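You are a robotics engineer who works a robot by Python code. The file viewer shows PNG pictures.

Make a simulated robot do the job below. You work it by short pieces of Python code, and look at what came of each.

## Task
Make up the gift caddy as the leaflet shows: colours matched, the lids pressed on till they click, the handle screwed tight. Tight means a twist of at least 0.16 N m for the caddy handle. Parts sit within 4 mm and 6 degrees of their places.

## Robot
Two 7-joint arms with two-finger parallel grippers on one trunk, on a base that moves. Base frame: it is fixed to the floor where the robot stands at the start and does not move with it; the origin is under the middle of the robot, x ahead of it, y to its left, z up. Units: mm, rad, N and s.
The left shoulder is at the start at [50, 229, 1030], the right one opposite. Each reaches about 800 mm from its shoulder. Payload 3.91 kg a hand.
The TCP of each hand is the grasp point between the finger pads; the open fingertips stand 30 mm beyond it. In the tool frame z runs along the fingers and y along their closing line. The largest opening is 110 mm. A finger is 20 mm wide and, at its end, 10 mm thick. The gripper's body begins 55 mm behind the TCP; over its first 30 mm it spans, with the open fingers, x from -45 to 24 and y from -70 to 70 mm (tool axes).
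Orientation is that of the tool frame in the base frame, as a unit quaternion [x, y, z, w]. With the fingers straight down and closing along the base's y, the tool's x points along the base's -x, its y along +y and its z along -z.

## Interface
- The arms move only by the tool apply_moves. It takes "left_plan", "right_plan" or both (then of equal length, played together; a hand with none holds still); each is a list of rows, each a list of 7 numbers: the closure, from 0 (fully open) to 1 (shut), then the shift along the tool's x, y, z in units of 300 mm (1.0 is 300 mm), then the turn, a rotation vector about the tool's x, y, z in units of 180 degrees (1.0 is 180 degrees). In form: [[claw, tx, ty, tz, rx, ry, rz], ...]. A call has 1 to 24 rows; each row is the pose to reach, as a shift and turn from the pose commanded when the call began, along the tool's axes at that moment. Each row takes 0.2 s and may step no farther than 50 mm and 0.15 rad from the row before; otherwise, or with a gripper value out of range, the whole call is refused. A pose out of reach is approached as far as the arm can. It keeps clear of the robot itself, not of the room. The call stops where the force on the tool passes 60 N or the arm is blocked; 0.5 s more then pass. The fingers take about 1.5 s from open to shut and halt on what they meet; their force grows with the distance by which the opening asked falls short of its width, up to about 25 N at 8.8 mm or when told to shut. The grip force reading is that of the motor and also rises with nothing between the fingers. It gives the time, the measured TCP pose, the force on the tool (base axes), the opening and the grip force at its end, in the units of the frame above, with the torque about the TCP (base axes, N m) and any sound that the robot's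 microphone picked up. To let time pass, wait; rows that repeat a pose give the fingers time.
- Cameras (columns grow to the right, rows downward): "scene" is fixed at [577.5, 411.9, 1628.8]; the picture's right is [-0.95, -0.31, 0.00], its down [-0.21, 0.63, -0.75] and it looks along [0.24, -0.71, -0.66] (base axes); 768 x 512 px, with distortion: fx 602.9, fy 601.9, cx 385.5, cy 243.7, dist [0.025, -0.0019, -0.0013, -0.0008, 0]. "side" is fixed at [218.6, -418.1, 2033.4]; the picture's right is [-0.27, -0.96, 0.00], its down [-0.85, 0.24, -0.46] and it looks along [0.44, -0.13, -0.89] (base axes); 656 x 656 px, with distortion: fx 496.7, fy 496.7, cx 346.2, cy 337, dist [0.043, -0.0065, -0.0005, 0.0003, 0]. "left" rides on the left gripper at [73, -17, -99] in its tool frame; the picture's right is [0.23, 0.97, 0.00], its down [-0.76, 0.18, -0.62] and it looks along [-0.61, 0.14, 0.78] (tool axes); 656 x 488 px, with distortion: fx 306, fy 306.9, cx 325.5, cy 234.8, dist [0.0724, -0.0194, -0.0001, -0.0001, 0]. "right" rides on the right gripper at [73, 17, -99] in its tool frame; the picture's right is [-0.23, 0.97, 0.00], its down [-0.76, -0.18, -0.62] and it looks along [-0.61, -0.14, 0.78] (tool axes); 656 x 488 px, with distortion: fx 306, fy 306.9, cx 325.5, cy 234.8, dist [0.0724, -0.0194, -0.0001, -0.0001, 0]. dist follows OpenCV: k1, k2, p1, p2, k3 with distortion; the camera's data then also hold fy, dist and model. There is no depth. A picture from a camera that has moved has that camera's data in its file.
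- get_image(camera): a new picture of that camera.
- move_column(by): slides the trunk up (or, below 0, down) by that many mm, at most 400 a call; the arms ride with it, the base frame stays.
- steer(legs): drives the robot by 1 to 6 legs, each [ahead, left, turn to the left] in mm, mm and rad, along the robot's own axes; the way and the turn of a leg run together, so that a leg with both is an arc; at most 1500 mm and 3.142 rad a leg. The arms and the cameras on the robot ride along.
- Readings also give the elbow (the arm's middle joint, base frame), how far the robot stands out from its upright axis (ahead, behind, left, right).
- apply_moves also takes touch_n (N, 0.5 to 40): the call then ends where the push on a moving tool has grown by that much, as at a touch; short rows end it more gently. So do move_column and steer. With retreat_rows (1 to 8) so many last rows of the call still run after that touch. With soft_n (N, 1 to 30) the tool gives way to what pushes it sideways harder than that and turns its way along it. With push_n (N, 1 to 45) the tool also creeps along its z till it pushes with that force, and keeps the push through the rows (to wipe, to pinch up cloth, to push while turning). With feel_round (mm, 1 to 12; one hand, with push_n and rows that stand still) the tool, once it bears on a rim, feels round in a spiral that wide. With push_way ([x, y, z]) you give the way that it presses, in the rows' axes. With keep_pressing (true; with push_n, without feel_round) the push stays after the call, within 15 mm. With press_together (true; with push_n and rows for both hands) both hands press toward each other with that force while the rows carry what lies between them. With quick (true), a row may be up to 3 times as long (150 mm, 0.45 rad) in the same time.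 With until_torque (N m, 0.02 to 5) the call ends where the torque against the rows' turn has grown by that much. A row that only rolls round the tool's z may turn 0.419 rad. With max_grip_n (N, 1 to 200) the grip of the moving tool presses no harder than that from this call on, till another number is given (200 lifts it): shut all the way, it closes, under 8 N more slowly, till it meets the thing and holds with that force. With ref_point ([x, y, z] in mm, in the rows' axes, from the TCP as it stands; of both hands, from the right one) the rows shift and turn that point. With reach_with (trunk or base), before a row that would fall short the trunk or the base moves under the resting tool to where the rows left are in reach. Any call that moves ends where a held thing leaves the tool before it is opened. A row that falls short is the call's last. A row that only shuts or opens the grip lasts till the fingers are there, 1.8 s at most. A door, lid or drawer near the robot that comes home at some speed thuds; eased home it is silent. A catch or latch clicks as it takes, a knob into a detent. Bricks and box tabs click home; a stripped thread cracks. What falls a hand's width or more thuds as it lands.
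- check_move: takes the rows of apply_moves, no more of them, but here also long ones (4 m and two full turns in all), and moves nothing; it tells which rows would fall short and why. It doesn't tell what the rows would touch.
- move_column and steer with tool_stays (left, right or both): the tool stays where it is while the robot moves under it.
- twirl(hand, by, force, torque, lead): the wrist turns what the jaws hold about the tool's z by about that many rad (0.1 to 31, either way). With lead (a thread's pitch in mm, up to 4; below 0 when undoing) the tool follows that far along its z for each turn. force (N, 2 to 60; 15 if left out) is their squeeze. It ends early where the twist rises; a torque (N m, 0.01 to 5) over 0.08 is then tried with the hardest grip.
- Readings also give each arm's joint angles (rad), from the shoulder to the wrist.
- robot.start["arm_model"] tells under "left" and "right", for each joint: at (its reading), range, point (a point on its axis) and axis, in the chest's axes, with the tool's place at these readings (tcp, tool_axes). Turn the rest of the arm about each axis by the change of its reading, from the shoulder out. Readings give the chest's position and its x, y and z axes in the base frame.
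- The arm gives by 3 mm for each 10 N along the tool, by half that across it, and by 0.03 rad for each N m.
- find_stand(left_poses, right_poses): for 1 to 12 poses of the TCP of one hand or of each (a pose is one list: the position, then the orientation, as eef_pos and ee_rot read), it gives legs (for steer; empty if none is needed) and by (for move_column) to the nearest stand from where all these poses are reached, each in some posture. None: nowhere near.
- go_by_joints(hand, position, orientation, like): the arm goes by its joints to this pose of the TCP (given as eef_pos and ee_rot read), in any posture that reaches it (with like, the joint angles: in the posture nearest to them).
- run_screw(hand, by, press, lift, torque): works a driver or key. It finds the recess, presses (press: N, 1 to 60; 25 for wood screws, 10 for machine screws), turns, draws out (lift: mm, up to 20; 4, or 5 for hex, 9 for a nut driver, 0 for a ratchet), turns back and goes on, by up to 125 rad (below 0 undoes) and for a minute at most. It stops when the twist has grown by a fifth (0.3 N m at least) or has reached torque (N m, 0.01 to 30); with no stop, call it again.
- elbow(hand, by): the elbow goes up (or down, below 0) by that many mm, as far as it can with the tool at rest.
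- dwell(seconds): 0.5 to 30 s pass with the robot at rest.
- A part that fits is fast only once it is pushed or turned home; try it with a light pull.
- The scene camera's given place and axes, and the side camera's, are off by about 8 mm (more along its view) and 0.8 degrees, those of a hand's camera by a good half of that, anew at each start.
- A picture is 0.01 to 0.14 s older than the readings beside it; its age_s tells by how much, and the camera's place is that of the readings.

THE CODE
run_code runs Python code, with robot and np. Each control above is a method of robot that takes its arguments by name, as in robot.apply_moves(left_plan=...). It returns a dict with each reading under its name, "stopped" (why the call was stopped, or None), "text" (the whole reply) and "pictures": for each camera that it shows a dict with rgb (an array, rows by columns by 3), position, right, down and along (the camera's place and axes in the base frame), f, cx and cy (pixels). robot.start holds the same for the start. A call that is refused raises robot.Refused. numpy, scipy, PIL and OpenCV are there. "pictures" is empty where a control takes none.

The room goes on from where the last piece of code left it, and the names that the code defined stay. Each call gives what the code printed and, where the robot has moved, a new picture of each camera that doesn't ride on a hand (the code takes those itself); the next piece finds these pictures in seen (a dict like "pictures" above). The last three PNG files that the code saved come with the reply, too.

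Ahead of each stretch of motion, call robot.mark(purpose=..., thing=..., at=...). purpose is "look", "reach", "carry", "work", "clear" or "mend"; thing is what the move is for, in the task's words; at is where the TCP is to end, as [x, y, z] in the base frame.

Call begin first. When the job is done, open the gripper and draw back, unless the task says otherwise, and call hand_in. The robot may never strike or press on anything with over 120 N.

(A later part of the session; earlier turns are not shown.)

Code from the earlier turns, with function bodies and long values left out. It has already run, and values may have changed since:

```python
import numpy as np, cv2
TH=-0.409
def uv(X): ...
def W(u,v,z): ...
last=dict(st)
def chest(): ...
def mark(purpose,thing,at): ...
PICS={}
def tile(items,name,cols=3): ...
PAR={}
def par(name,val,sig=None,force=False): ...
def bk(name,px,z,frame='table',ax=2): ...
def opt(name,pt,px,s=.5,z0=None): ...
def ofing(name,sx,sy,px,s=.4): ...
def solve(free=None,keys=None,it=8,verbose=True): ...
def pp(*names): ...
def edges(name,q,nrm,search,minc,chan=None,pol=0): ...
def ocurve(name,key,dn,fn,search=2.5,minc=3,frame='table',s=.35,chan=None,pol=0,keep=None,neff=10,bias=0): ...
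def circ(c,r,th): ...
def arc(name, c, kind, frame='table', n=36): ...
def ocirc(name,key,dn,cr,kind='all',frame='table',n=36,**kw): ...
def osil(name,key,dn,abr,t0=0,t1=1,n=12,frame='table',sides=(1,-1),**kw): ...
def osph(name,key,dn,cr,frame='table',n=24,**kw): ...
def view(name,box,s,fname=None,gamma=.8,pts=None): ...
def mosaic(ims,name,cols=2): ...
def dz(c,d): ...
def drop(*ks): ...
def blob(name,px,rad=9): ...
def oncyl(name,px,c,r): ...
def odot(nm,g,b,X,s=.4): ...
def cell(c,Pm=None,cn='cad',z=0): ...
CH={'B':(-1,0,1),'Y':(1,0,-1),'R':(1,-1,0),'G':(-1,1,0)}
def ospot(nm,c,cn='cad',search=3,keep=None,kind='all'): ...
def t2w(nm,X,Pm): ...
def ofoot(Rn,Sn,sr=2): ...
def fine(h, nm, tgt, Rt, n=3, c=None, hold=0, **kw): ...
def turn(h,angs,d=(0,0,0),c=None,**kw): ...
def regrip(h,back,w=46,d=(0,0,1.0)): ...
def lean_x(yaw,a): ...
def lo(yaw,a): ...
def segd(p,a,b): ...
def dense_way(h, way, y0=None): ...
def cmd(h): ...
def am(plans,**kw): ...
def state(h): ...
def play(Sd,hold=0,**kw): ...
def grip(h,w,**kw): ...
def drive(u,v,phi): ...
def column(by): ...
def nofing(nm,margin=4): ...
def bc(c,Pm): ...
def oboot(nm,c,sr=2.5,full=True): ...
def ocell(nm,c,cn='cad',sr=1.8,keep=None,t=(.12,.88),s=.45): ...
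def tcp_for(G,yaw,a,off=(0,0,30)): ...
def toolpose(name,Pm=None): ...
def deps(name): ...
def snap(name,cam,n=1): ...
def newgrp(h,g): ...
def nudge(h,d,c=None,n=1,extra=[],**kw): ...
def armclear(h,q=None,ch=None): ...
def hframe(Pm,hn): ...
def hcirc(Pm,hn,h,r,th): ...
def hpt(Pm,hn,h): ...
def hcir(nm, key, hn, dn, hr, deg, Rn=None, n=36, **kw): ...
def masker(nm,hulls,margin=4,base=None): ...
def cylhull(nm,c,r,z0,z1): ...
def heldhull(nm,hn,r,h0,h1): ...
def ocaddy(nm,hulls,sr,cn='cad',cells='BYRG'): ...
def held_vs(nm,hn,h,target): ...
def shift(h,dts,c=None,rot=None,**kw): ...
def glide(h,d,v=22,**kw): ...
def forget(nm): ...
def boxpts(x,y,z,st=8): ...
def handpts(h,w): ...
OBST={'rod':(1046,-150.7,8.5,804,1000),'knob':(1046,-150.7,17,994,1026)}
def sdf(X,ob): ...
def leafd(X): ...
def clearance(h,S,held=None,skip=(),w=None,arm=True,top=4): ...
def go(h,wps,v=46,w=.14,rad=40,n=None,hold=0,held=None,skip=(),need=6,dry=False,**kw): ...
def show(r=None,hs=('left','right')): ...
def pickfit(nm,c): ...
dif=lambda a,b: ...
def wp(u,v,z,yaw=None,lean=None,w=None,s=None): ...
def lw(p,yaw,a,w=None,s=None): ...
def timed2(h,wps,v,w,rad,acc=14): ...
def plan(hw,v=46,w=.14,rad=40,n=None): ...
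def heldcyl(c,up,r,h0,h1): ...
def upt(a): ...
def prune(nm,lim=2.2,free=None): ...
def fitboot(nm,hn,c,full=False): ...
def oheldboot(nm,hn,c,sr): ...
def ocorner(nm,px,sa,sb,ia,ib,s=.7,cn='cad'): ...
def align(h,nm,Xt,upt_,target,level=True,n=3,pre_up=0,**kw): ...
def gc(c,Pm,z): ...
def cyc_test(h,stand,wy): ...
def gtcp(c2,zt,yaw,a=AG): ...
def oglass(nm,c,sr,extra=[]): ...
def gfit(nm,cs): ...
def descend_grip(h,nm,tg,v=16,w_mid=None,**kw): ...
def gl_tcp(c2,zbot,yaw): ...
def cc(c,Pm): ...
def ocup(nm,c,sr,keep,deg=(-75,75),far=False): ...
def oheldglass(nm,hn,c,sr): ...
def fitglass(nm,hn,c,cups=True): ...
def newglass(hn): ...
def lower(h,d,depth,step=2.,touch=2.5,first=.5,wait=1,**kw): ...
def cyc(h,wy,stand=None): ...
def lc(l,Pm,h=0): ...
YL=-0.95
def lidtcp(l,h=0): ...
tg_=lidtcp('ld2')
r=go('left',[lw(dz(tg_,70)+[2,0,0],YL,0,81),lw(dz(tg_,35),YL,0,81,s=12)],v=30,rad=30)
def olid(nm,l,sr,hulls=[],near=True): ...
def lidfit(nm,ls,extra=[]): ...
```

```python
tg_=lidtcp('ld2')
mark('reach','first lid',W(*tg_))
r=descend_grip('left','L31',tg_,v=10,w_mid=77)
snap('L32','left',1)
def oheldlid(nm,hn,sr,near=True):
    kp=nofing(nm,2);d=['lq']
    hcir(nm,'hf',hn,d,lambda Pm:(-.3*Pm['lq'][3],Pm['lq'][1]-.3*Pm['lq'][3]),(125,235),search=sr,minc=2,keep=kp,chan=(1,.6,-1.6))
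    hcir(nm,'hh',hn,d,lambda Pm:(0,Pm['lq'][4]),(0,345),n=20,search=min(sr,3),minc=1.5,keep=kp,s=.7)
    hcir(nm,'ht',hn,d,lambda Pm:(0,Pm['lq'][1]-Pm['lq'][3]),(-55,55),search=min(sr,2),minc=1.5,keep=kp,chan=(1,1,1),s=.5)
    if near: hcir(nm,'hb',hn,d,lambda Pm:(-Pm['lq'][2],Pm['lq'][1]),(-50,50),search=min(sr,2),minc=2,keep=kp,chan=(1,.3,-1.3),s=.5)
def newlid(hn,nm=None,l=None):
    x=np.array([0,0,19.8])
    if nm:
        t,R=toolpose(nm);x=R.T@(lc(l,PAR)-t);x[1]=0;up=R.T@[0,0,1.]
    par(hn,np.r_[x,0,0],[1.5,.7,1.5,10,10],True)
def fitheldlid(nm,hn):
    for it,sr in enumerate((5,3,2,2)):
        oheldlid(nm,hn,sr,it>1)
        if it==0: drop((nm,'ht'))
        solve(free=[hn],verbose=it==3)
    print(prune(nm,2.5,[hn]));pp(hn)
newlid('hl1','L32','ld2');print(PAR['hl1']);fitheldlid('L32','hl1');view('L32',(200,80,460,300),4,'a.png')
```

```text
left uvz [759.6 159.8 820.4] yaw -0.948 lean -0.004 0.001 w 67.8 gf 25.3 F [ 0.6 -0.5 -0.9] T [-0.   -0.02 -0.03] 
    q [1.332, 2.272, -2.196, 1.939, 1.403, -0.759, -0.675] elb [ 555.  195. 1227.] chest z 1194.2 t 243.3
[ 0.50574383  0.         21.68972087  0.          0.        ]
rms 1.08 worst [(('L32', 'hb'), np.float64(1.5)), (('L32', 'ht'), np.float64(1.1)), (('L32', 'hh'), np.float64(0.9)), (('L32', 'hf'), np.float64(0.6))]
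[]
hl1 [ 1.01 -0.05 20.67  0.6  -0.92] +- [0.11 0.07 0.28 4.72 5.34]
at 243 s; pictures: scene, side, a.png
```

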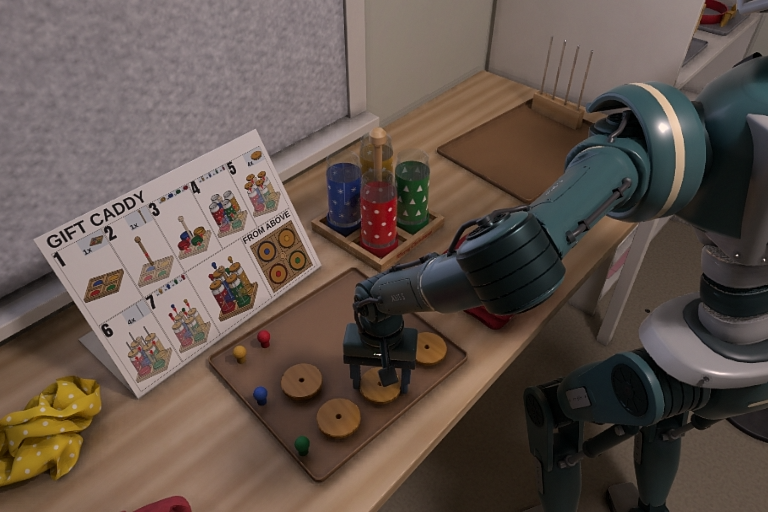

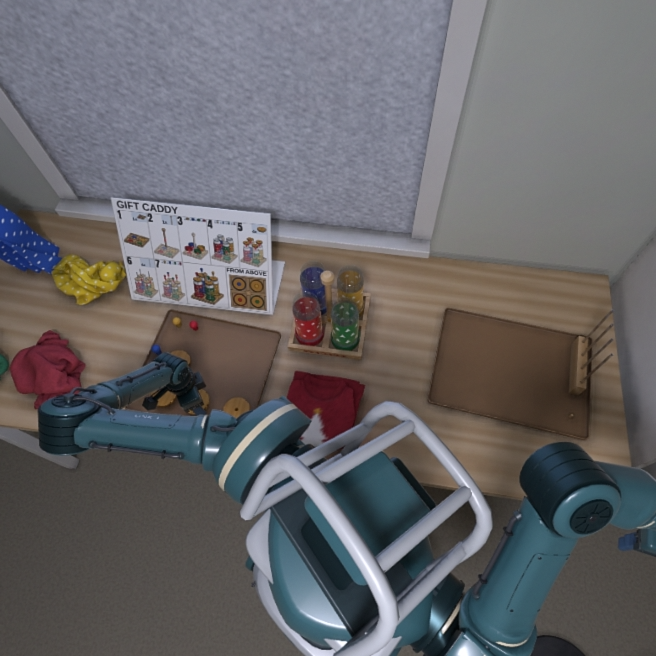

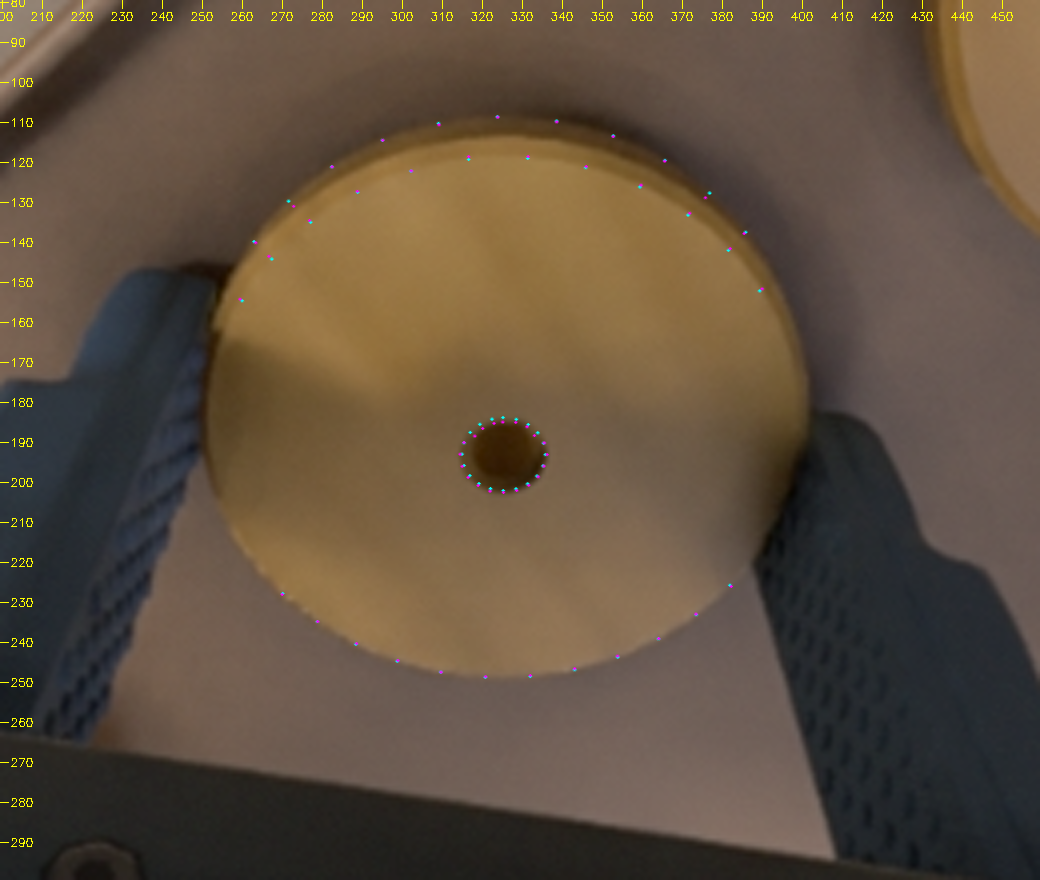

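```python
del OBST['ld2']
HL=heldcyl([0,0,21],[0,0,-1],34.5,-16,0)
for c in 'BYRG': par('K'+c,PAR['C'+c],1.2,True)
par('kz',[929.7],1,True);print(PAR['gs'],PAR['gq'])
def kc(c,Pm,h=0): return np.r_[Pm['K'+c],Pm['kz'][0]+h]
LIDDED=[]
def oinglass(nm,c,sr,hulls):
    kp=masker(nm,hulls,3,nofing(nm));d=['K'+c,'kz','gs','gq'];hb=lambda Pm:Pm['gq'][1]-Pm['gq'][0]
    ocirc(nm,'kt'+c,d,lambda Pm:(kc(c,Pm),Pm['gs'][0]),(-65,65),search=sr,minc=2,chan=CH[c],keep=kp,n=48)
    ocirc(nm,'kT'+c,d,lambda Pm:(kc(c,Pm),Pm['gs'][0]),(120,240),search=sr,minc=2,chan=CH[c],keep=kp,s=.6)
    ocirc(nm,'kb'+c,d,lambda Pm:(kc(c,Pm,hb(Pm)),Pm['gs'][0]),(-50,50),search=min(sr,2.5),minc=2,chan=CH[c],keep=kp,s=.5)
    osil(nm,'ks'+c,d,lambda Pm:(kc(c,Pm,hb(Pm)),kc(c,Pm),Pm['gs'][0]),.15,.9,search=sr,minc=2,chan=CH[c],keep=kp,s=.6)
yw=-1.57;pl=np.r_[PAR['CY'],1014]
way=[lw(dz(tg_,45),YL,0,s=20),lw((880,20,1040),-1.2,0),lw((1000,-100,1086),-1.45,0),lw((1095,-200.5,1082),yw,0,s=34),lw(pl,yw,0,s=12)]
mark('carry','first lid',W(*pl))
r=go('left',way,held=HL,rad=40)
newgrp('left','gL33');snap('L33','left',1);view('L33',(0,0,656,488),1.5,'a.png')
```

```text
[ 35.87187481 833.9971948  865.45654578 896.95277203] [917.71548376 813.45188068  32.40598488 950.48776899 792.66983665]
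  clear [('knob', (13.0, 'held', 17)), ('cY', (15.0, 'held', 22)), ('ld3', (22.7, 'held', 0)), ('rod', (27.2, 'held', 20))]
  rows 23
left uvz [1095.5 -199.4 1014.5] yaw -1.570 lean -0.001 0.003 w 67.8 gf 24.6 F [-0.2 -0.2 -0.2] T [0.   0.   0.02] 
    q [1.267, 0.946, -1.026, 1.18, 1.29, -1.768, -0.829] elb [ 865.  -12. 1148.] chest z 1197.5 t 248.4
at 248 s; pictures: scene, side, a.png
```

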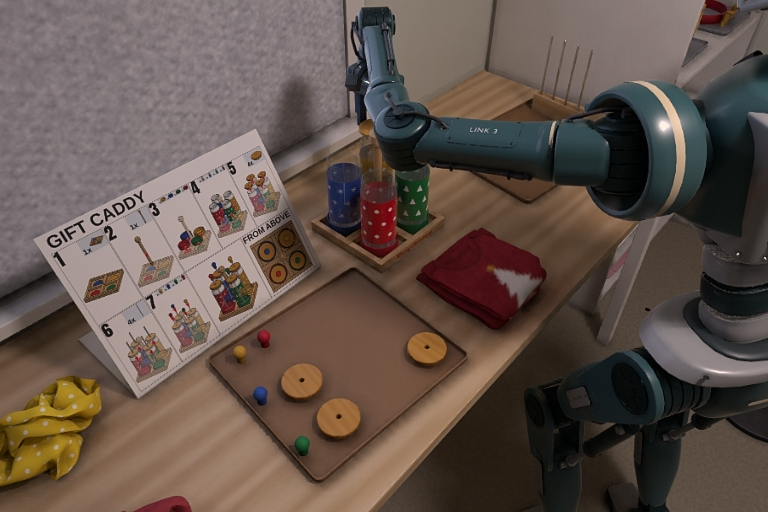

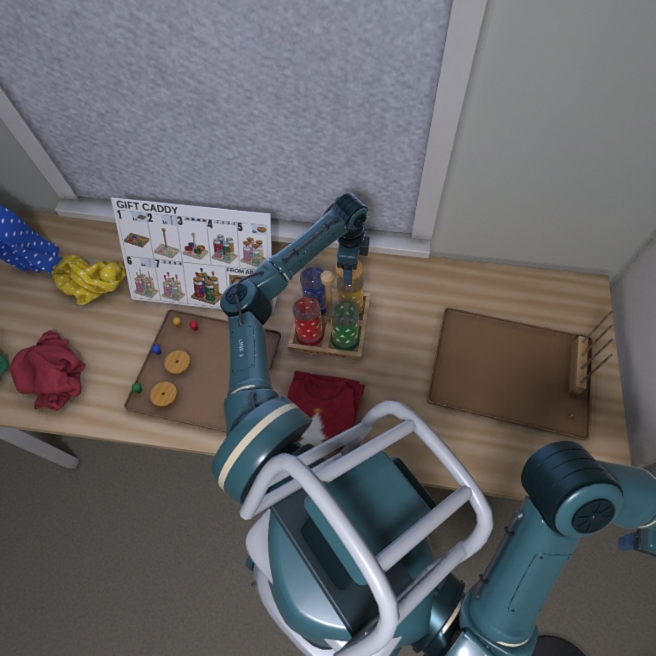

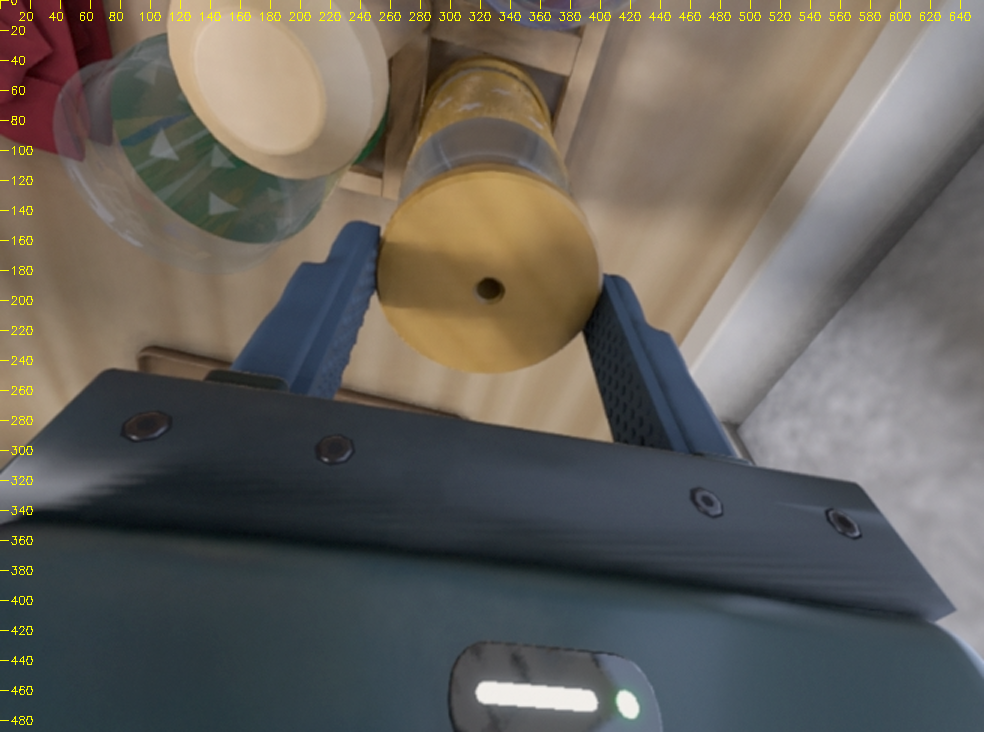

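```python
def knobhull(nm): return [cylhull(nm,PAR['cad'],17.5,994,1027),cylhull(nm,PAR['cad'],9,804,994)]
def fitlidglass(nm,hn,c,others=''):
    fitheldlid(nm,hn)
    fr=['pose_'+nm,PICS[nm]['grp'],'kz']+['K'+k for k in c+others]
    for it,sr in enumerate((4,3,2,2)):
        hl=[heldhull(nm,hn,34.5,0,-8)]+knobhull(nm)
        for k in c+others: oinglass(nm,k,sr,hl+[cylhull(nm,PAR['K'+j],34.5,962,971) for j in LIDDED]+([cylhull(nm,PAR['K'+c],36,816,962)] if k!=c else []))
        ocaddy(nm,hl+[cylhull(nm,PAR['K'+k],39,795,962) for k in 'BYRG'],min(sr,3))
        solve(free=fr,verbose=it==3)
    print(prune(nm,2.5,fr));pp(*fr[1:])
    d,up=held_vs(nm,hn,-PAR['lq'][2],kc(c,PAR,32.8));print('lid underside - rim',d.round(2),'up',up.round(4));return d,up
d,up=fitlidglass('L33','hl1','Y','G');mosaic([view('L33',(240,10,420,260),3.6),view('L33',(30,10,240,190),3)],'a.png')
```

```text
rms 1.14 worst [(('L32', 'hb'), np.float64(1.7)), (('L33', 'hh'), np.float64(1.4)), (('L33', 'ht'), np.float64(1.3)), (('L33', 'hf'), np.float64(1.2)), (('L32', 'ht'), np.float64(1.0)), (('L32', 'hh'), np.float64(0.9))]
[]
hl1 [ 1.1  -0.06 20.54  3.11  3.12] +- [0.09 0.05 0.21 3.6  4.1 ]
rms 1.0 worst [(('L33', 'ksY+'), np.float64(1.8)), (('L33', 'ktY'), np.float64(1.2)), (('L33', 'ksG-'), np.float64(1.1)), (('L33', 'ksY-'), np.float64(0.8)), (('L33', 'wY10'), np.float64(0.4)), (('L33', 'kbY'), np.float64(0.4))]
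[]
gL33 [0.68 0.2  0.34] +- [0.86 0.6  0.99]
kz [929.56] +- [0.86]
KY [1095.78 -201.1 ] +- [0.77 0.19]
KG [ 995.48 -200.76] +- [0.78 0.39]
lid underside - rim [-0.18  2.34 23.92] up [ 0.0009 -0.0008  1.    ]
at 248 s; pictures: a.png
```

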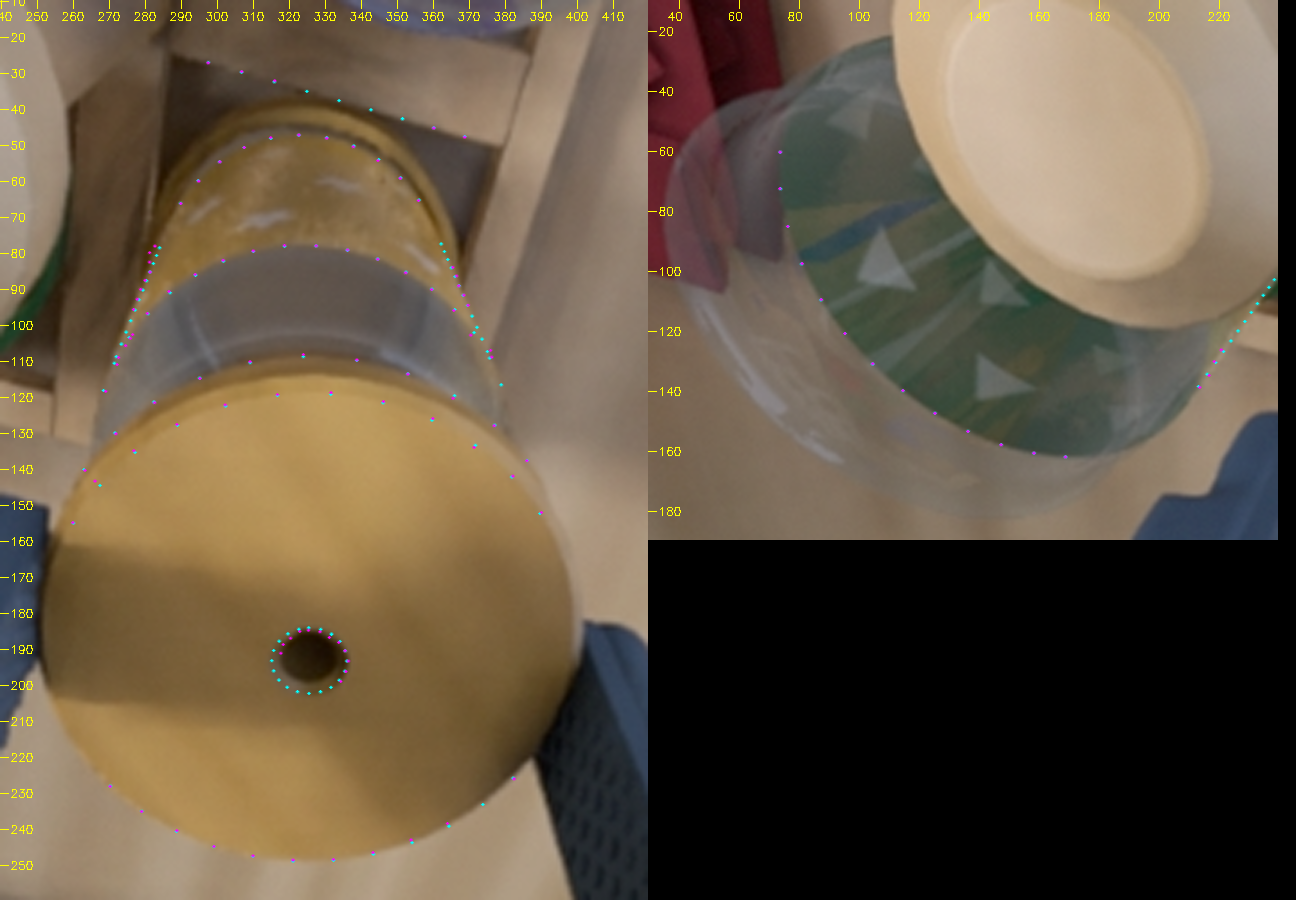

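```python
mark('carry','first lid',W(1095.7,-202,992))
r=shift('left',[(-d[0],-d[1],-z) for z in (3,8,11.5,12.5)])
snap('L34','left',1);d,up=fitlidglass('L34','hl1','Y','G')
if np.abs(d[:2]).max()<1.6:
    r=lower('left',-d[:2]*.8,d[2]+1.,step=1.5,touch=4,first=.7);print(r['stopped']);print([l for l in r['text'].split('\n') if 'sound' in l.lower() or 'click' in l.lower()])
    snap('L35','left',1);par('hl1b',PAR['hl1'],[.3,.2,.5,10,10],True);d,up=fitlidglass('L35','hl1b','Y','G');view('L35',(200,10,460,270),3.6,'a.png')
```

```text
left uvz [1096.3 -202.9 1002.2] yaw -1.570 lean -0.001 0.003 w 67.8 gf 25.0 F [ 0.8 -0.6  0.6] T [ 0.    0.   -0.01] 
    q [1.246, 0.939, -1.028, 1.175, 1.285, -1.745, -0.827] elb [ 864.  -16. 1145.] chest z 1197.5 t 249.3
rms 1.15 worst [(('L32', 'hb'), np.float64(1.8)), (('L34', 'ht'), np.float64(1.5)), (('L33', 'hh'), np.float64(1.3)), (('L33', 'ht'), np.float64(1.3)), (('L34', 'hh'), np.float64(1.2)), (('L34', 'hf'), np.float64(1.2))]
[]
hl1 [ 1.14 -0.07 20.44  3.57  5.74] +- [0.07 0.04 0.18 2.99 3.44]
rms 1.1 worst [(('L33', 'ksY+'), np.float64(1.9)), (('L34', 'ksY-'), np.float64(1.8)), (('L34', 'ksY+'), np.float64(1.7)), (('L34', 'ktY'), np.float64(1.5)), (('L33', 'ktY'), np.float64(1.1)), (('L33', 'ksG-'), np.float64(1.1))]
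[]
gL33 [0.72 0.19 0.54] +- [0.74 0.14 0.88]
kz [929.49] +- [0.83]
KY [1095.83 -201.15] +- [0.74 0.14]
KG [ 995.39 -200.97] +- [0.75 0.28]
lid underside - rim [ 0.05 -0.38 12.42] up [ 0.0019 -0.0032  1.    ]
STOPPED: stopped in row 10 (left hand): the force on the tool changed by as much as was asked; the commanded pose now l
  > heard: snap
left uvz [1095.2 -201.8  991.3] yaw -1.570 lean -0.002 0.004 w 67.8 gf 24.8 F [ 0.7 -0.4 -0.2] T [-0.03 -0.03  0.01] 
    q [1.248, 0.949, -1.07, 1.176, 1.307, -1.709, -0.824] elb [ 866.  -14. 1145.] chest z 1197.0 t 251.7
stopped in row 10 (left hand): the force on the tool changed by as much as was asked; the commanded pose now lies on the row's line, as far along as the tool got
[]
rms 1.12 worst [(('L35', 'ht'), np.float64(1.4)), (('L35', 'hh'), np.float64(1.2)), (('L35', 'hf'), np.float64(1.1)), (('L35', 'hb'), np.float64(0.7))]
[]
hl1b [ 1.18 -0.04 20.38  3.98  7.77] +- [0.1  0.07 0.23 4.71 4.76]
rms 1.12 worst [(('L33', 'ksY+'), np.float64(1.9)), (('L34', 'ksY-'), np.float64(1.8)), (('L34', 'ksY+'), np.float64(1.7)), (('L35', 'ksY+'), np.float64(1.6)), (('L35', 'ksY-'), np.float64(1.6)), (('L34', 'ktY'), np.float64(1.5))]
[]
gL33 [0.73 0.2  0.6 ] +- [0.74 0.13 0.86]
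kz [929.47] +- [0.83]
KY [1095.85 -201.15] +- [0.74 0.14]
KG [ 995.36 -201.03] +- [0.75 0.25]
lid underside - rim [-0.13  0.35  2.3 ] up [ 0.0008 -0.0038  1.    ]
at 252 s; pictures: scene, side, a.png
```

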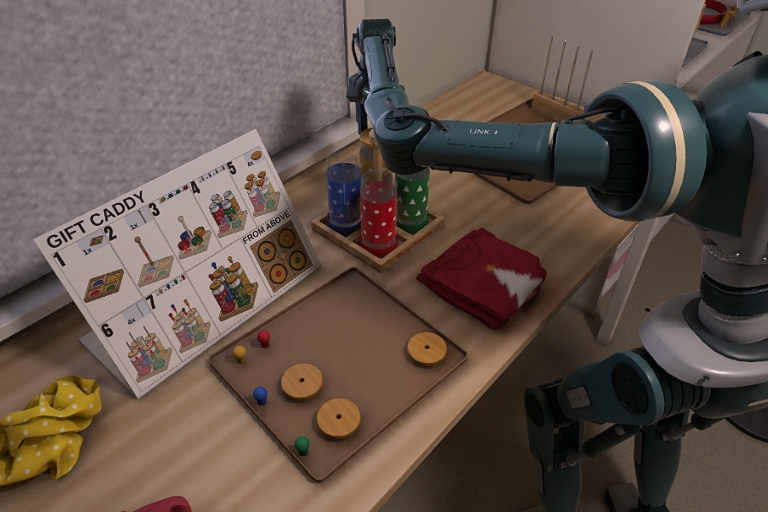

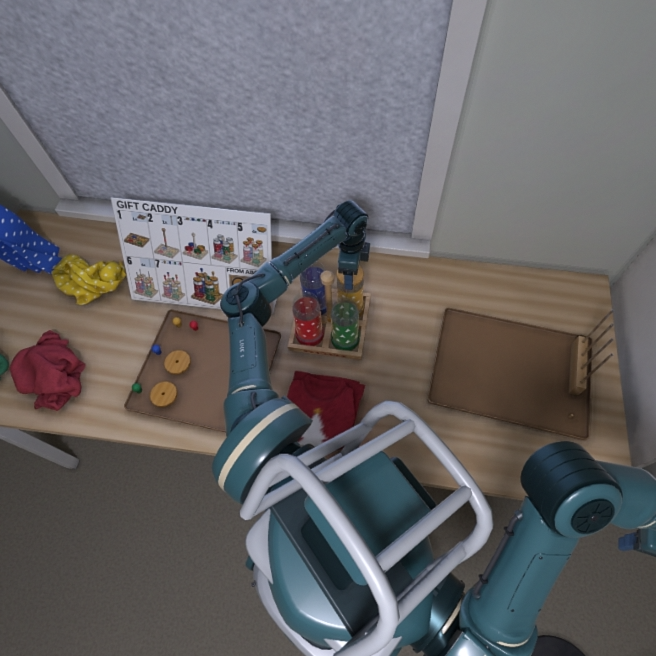

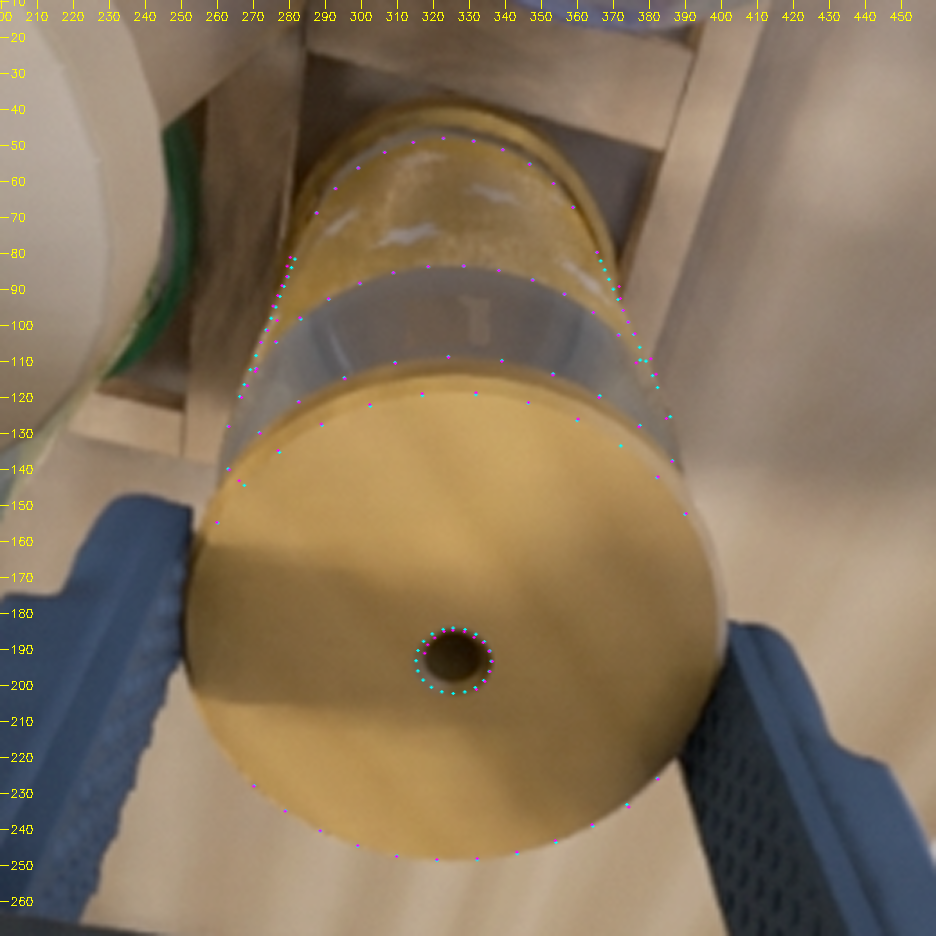

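```python
print(r['text'][-700:])
mark('work','first lid',W(1095.5,-201.8,989))
r=am({'left':[[1.0,0,0,0,0,0,0]]*4},push_n=15);show(r,('left',));print(r['text'][-600:])
snap('L36','left',1);par('hl1c',PAR['hl1b'],[.3,.2,1.5,10,10],True);d,up=fitlidglass('L36','hl1c','Y','G')
```

```text
.4, 0.0]
right_wrist_torque: [-0.01, -0.01, 0.02]
right_width: 59.8
right_finger_force: 0.1
right_joint angles: [2.538, -0.279, 2.361, 1.967, 0.717, 1.014, -1.44]
right_elbow: [255.6, -692.8, 1436.7]
left joints allow a turn about the tool's z of: [2.094, -3.84]
trunk travel left (down, up): [-418.0, 85.0]
robot x, y, heading: [263.9, -414.4, -0.995]
stands out: [595.0, 295.0, 538.0, 437.0]
chest position: [262.1, -413.1, 1197.0]
chest axes: [[0.5451, -0.8384, 0.0], [0.8384, 0.5451, 0.0], [0.0, 0.0, 1.0]]
heard: snap
stops so far: 1
stopped in row 10 (left hand): the force on the tool changed by as much as was asked; the commanded pose now lies on the row's line, as far along as the tool got
left uvz [1095.  -202.1  991. ] yaw -1.570 lean -0.007 0.004 w 67.8 gf 24.7 F [ 0.8  1.3 13.5] T [ 0.02  0.03 -0.01] 
    q [1.243, 0.948, -1.066, 1.175, 1.302, -1.703, -0.826] elb [ 864.  -14. 1145.] chest z 1198.3 t 252.9
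ntact_force: [-0.1, -0.4, -0.1]
right_mean force: [-0.09, -0.13, 0.0]
right_wrist_torque: [-0.01, 0.02, 0.03]
right_width: 59.8
right_finger_force: 0.1
right_joint angles: [2.536, -0.279, 2.361, 1.967, 0.717, 1.012, -1.442]
right_elbow: [255.6, -692.8, 1436.7]
left joints allow a turn about the tool's z of: [2.094, -3.84]
trunk travel left (down, up): [-418.0, 85.0]
robot x, y, heading: [263.9, -414.4, -0.995]
stands out: [595.0, 295.0, 537.0, 438.0]
chest position: [262.0, -413.0, 1198.3]
chest axes: [[0.5451, -0.8384, 0.0013], [0.8384, 0.5451, 0.0009], [-0.0015, 0.0006, 1.0]]
stops so far: 1
rms 1.1 worst [(('L36', 'ht'), np.float64(1.4)), (('L36', 'hh'), np.float64(1.2)), (('L36', 'hf'), np.float64(0.9)), (('L36', 'hb'), np.float64(0.8))]
[]
hl1c [ 1.2  -0.04 20.16  8.4  10.69] +- [0.11 0.07 0.26 4.66 5.02]
rms 1.14 worst [(('L36', 'ksY+'), np.float64(2.0)), (('L33', 'ksY+'), np.float64(1.9)), (('L34', 'ksY-'), np.float64(1.8)), (('L34', 'ksY+'), np.float64(1.7)), (('L35', 'ksY+'), np.float64(1.6)), (('L35', 'ksY-'), np.float64(1.6))]
[]
gL33 [0.73 0.2  0.59] +- [0.74 0.13 0.85]
kz [929.47] +- [0.83]
KY [1095.85 -201.15] +- [0.74 0.14]
KG [ 995.37 -201.02] +- [0.75 0.23]
lid underside - rim [-0.18  0.28  2.3 ] up [ 0.0009 -0.0047  1.    ]
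at 253 s; pictures: scene, side
```

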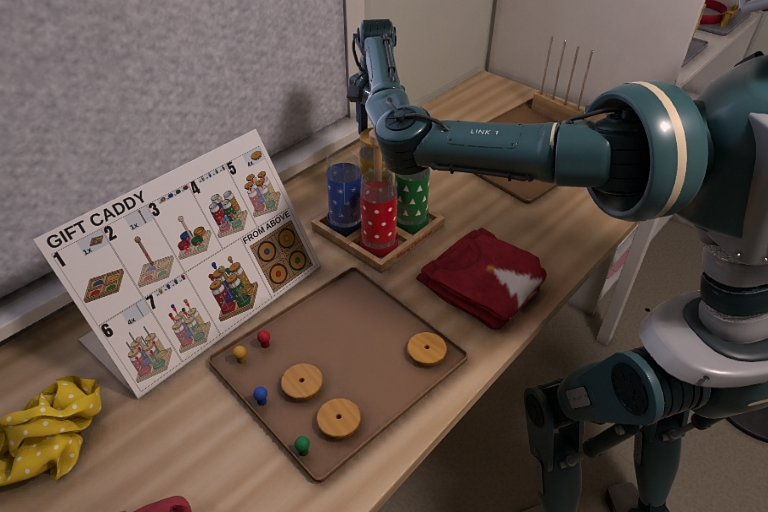

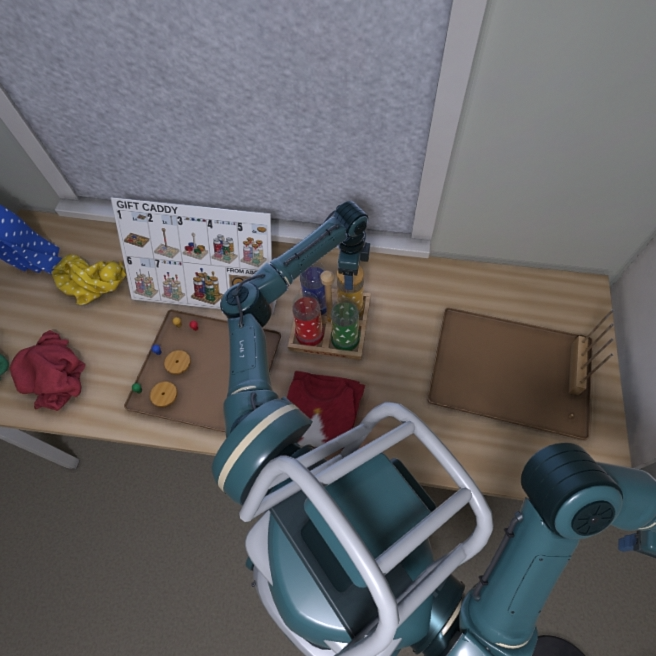

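```python
mark('work','first lid',W(1095.3,-202,993))
r=shift('left',[(0,0,z) for z in (1.5,2.5,2.5,2.5)]);print(r.get('left_mean force'))
snap('L37','left',1);print(np.abs(PICS['L37']['rgb'][60:110,290:370].astype(float)-PICS['L35']['rgb'][60:110,290:370]).mean())
par('hl1d',PAR['hl1c'],[.3,.2,1.5,10,10],True);fitheldlid('L37','hl1d')
tile([(PICS['L35'],(270,20,390,130),4.5),(PICS['L37'],(270,20,390,130),4.5)],'a.png',2)
```

```text
left uvz [1095.1 -202.2  991.1] yaw -1.570 lean -0.007 0.004 w 67.8 gf 24.7 F [-1.   0.8  9.7] T [ 0.01 -0.02 -0.04] 
    q [1.244, 0.948, -1.066, 1.175, 1.302, -1.705, -0.826] elb [ 864.  -14. 1145.] chest z 1198.2 t 253.8
[0.3, 1.04, 11.15]
5.251833333333333
rms 1.0 worst [(('L37', 'ht'), np.float64(1.2)), (('L37', 'hh'), np.float64(1.1)), (('L37', 'hf'), np.float64(0.9)), (('L37', 'hb'), np.float64(0.6))]
[]
hl1d [ 1.22 -0.04 20.04  8.48 14.5 ] +- [0.11 0.07 0.26 4.62 5.  ]
at 254 s; pictures: scene, side, a.png
```

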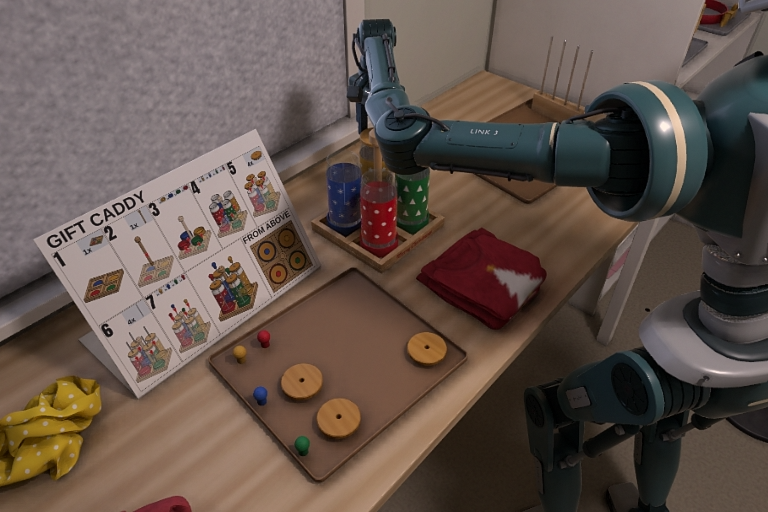

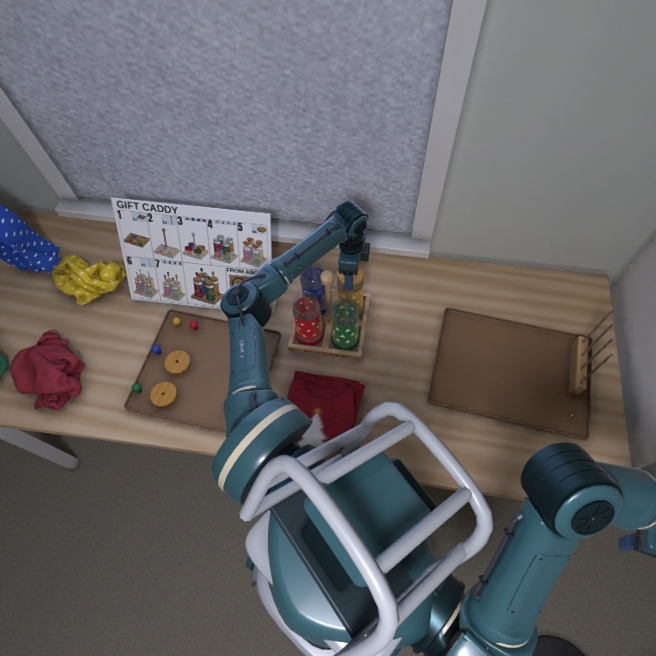

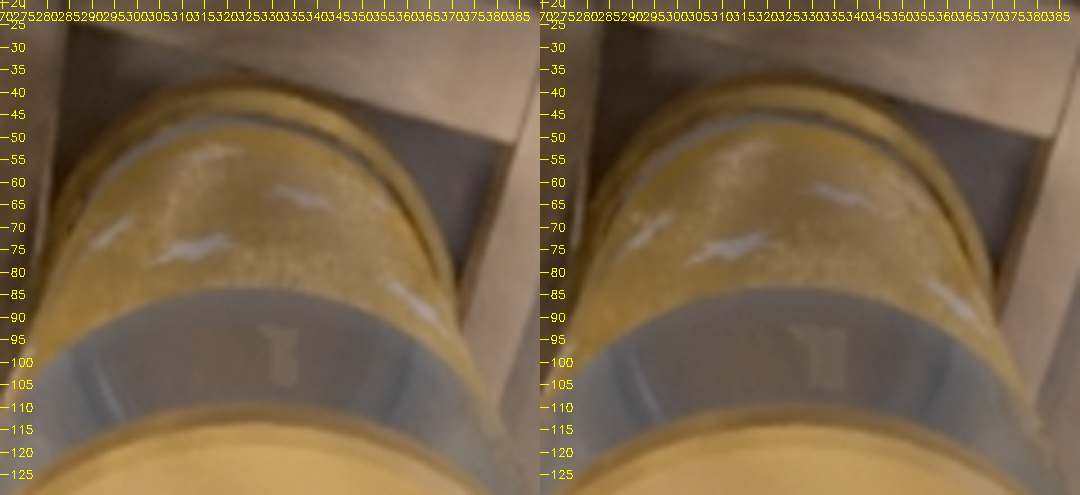

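```python
r=shift('left',[(0,0,z) for z in (2,4,5.5,6.5,6.5,6.5)]);print(r.get('left_mean force'))
```

```text
left uvz [1095.1 -202.4  991.7] yaw -1.568 lean -0.002 0.004 w 67.8 gf 24.5 F [ 0.7  0.4 -1.8] T [-0.02 -0.03 -0.02] 
    q [1.246, 0.946, -1.065, 1.173, 1.304, -1.71, -0.826] elb [ 862.  -16. 1146.] chest z 1196.2 t 255.1
[0.07, -0.19, -1.58]
at 255 s; pictures: scene, side
```

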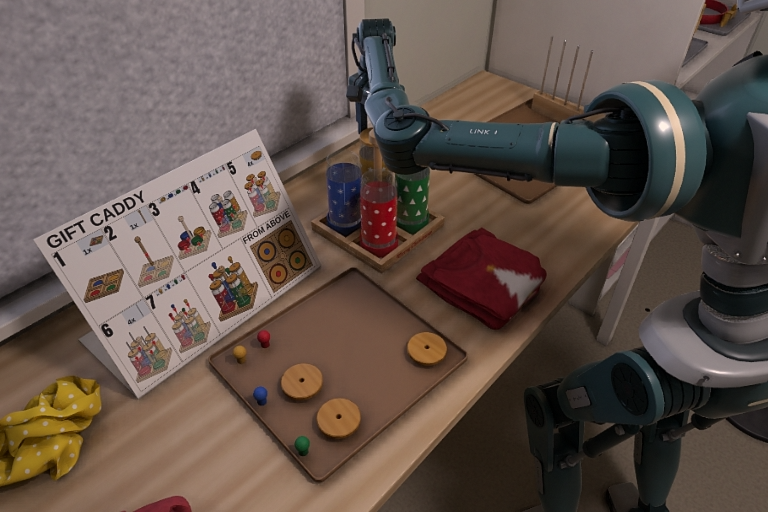

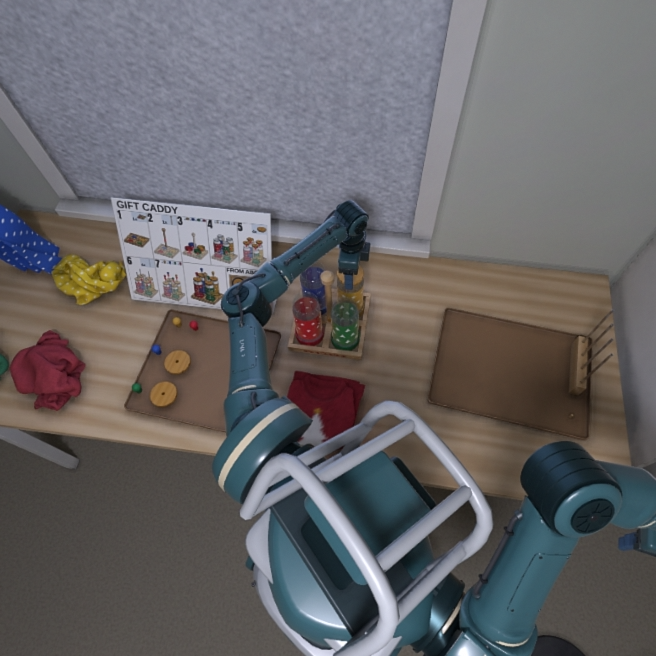

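```python
for nm in ['L36','L37']: forget(nm)
LIDDED.append('Y');OBST['cY']=(*PAR['KY'],36,795,972)
s0=state('left');tg_=lidtcp('ld1')
mark('clear','first lid',W(s0[0],s0[1],1075))
r=grip('left',82)
way=[lw((s0[0],s0[1],1080),-1.57,0,s=30),lw((1000,-110,1082),-1.45,0),lw((850,-10,1020),-1.15,0),lw(dz(tg_,90)+[3,-1,0],YL,0,81),lw(dz(tg_,35),YL,0,81,s=13)]
mark('reach','second lid',W(*tg_))
r=go('left',way,rad=35,need=5)
newgrp('left','gL38');snap('L38','left',1);lidfit('L38',['ld1']);view('L38',(0,0,656,488),1.5,'a.png')
snap('S38','scene',1);tile([(PICS['S38'],(315,110,445,260),6,10)],'b.png',1)
```

```text
left uvz [1097.5 -203.2  992.7] yaw -1.568 lean -0.001 0.006 w 81.9 gf 0.0 F [-0.7  0.4  0.8] T [0.   0.   0.02] 
    q [1.25, 0.946, -1.065, 1.173, 1.304, -1.712, -0.826] elb [ 865.  -14. 1145.] chest z 1196.3 t 255.7
  clear [('cY', (5.0, 'tip', 0)), ('cG', (13.3, 'tip', 0)), ('knob', (22.7, 'tip', 3)), ('ld1', (25.5, 'tip', 19))]
  rows 20
STOPPED: stopped in row 8 (right hand): the arm was blocked; the commanded pose is now the measured one
  > the trunk leant on something, up to 48 N
  > hardest press of base, trunk or arm so far: 43 N
left uvz [1036.1 -142.4 1070.3] yaw -1.496 lean -0.011 -0.003 w 81.9 gf 0.0 F [ 0.3  1.6 -0.2] T [-0.    0.01  0.03] 
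    q [1.276, 1.213, -0.949, 1.538, 1.44, -1.904, -0.642] elb [ 830.   59. 1163.] chest z 1187.8 t 258.4
Traceback (most recent call last):
  File "code117", line 9, in <module>
    newgrp('left','gL38');snap('L38','left',1);lidfit('L38',['ld1']);view('L38',(0,0,656,488),1.5,'a.png')
                                               ~~~~~~^^^^^^^^^^^^^^^
  File "code109", line 11, in lidfit
    solve(free=fr,verbose=it==3)
    ~~~~~^^^^^^^^^^^^^^^^^^^^^^^
  File "code19", line 76, in solve
    if i>=3 and np.abs(d).max()<.01: break
                ~~~~~~~~~~~~~^^
ValueError: zero-size array to reduction operation maximum which has no identity
at 258 s; hardest press of base, trunk or arm so far: 43 N; pictures: scene, side
```

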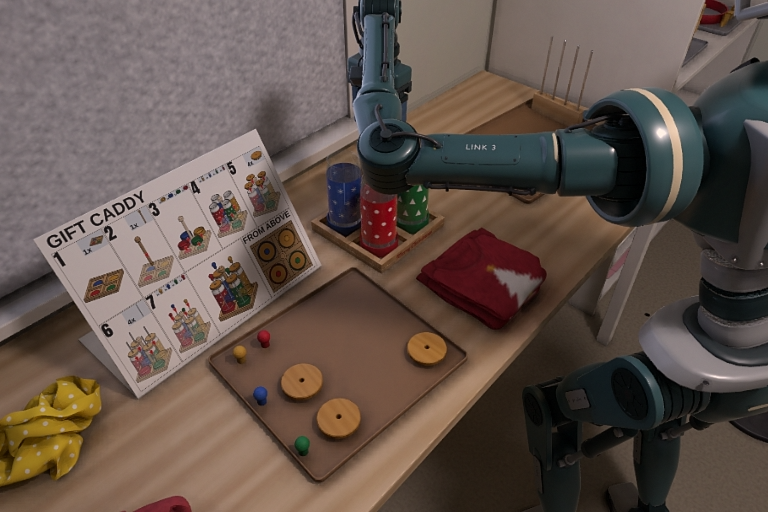

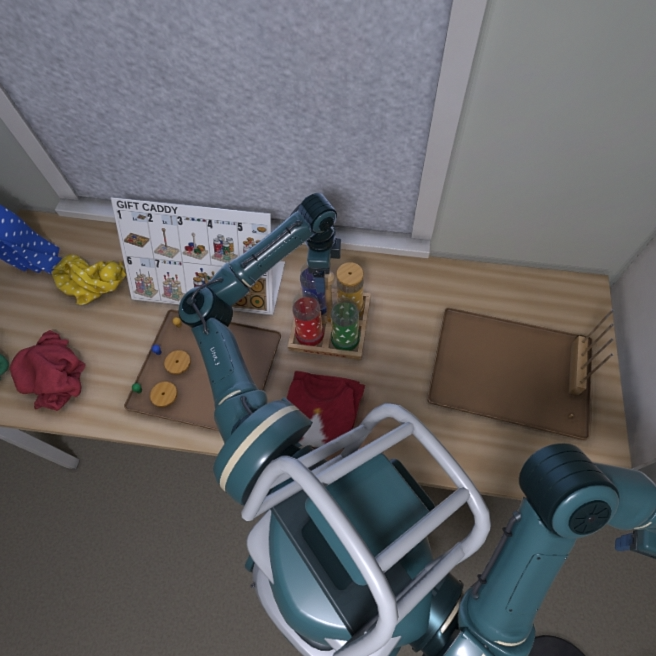

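```python
print(r['text'])
snap('S38','scene',1);snap('D38','side',1);snap('R38','right',1)
tile([(PICS['S38'],(470,150,768,512),2.6,20,.55)],'a.png',1)
tile([(PICS['R38'],(0,0,656,488),1.5,50,.7)],'b.png',1)
tile([(PICS['D38'],(180,360,656,656),2.2,20,.7)],'c.png',1)
```

```text
time_s: 258.4
left_eef_pos: [894.0, -542.7, 1070.3]
left_ee_rot: [0.815, 0.58, 0.004, 0.004]
left_contact_force: [0.9, 1.3, -0.2]
left_wrist_torque: [0.0, 0.01, 0.03]
left_width: 81.9
left_finger_force: 0.0
left_joint angles: [1.276, 1.213, -0.949, 1.538, 1.44, -1.904, -0.642]
left_elbow: [785.0, -276.3, 1162.8]
right_eef_pos: [153.3, -935.4, 1089.5]
right_ee_rot: [0.957, -0.29, -0.002, -0.001]
right_contact_force: [0.0, 0.1, 0.4]
right_wrist_torque: [-0.02, 0.0, -0.01]
right_width: 59.8
right_finger_force: 0.1
right_joint angles: [2.534, -0.276, 2.365, 1.969, 0.719, 1.007, -1.442]
right_elbow: [261.3, -695.1, 1430.3]
left joints allow a turn about the tool's z of: [2.269, -3.665]
the trunk leant on something, up to 48 N
trunk travel left (down, up): [-408.0, 95.0]
robot x, y, heading: [264.1, -414.4, -0.995]
stands out: [510.0, 295.0, 575.0, 437.0]
chest position: [261.8, -414.4, 1187.8]
chest axes: [[0.5451, -0.8384, 0.0001], [0.8384, 0.5451, 0.0], [-0.0001, 0.0001, 1.0]]
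hardest press of base, trunk or arm so far: 43 N
stops so far: 2
stopped in row 8 (right hand): the arm was blocked; the commanded pose is now the measured one
at 258 s; hardest press of base, trunk or arm so far: 43 N; pictures: a.png, b.png, c.png
```

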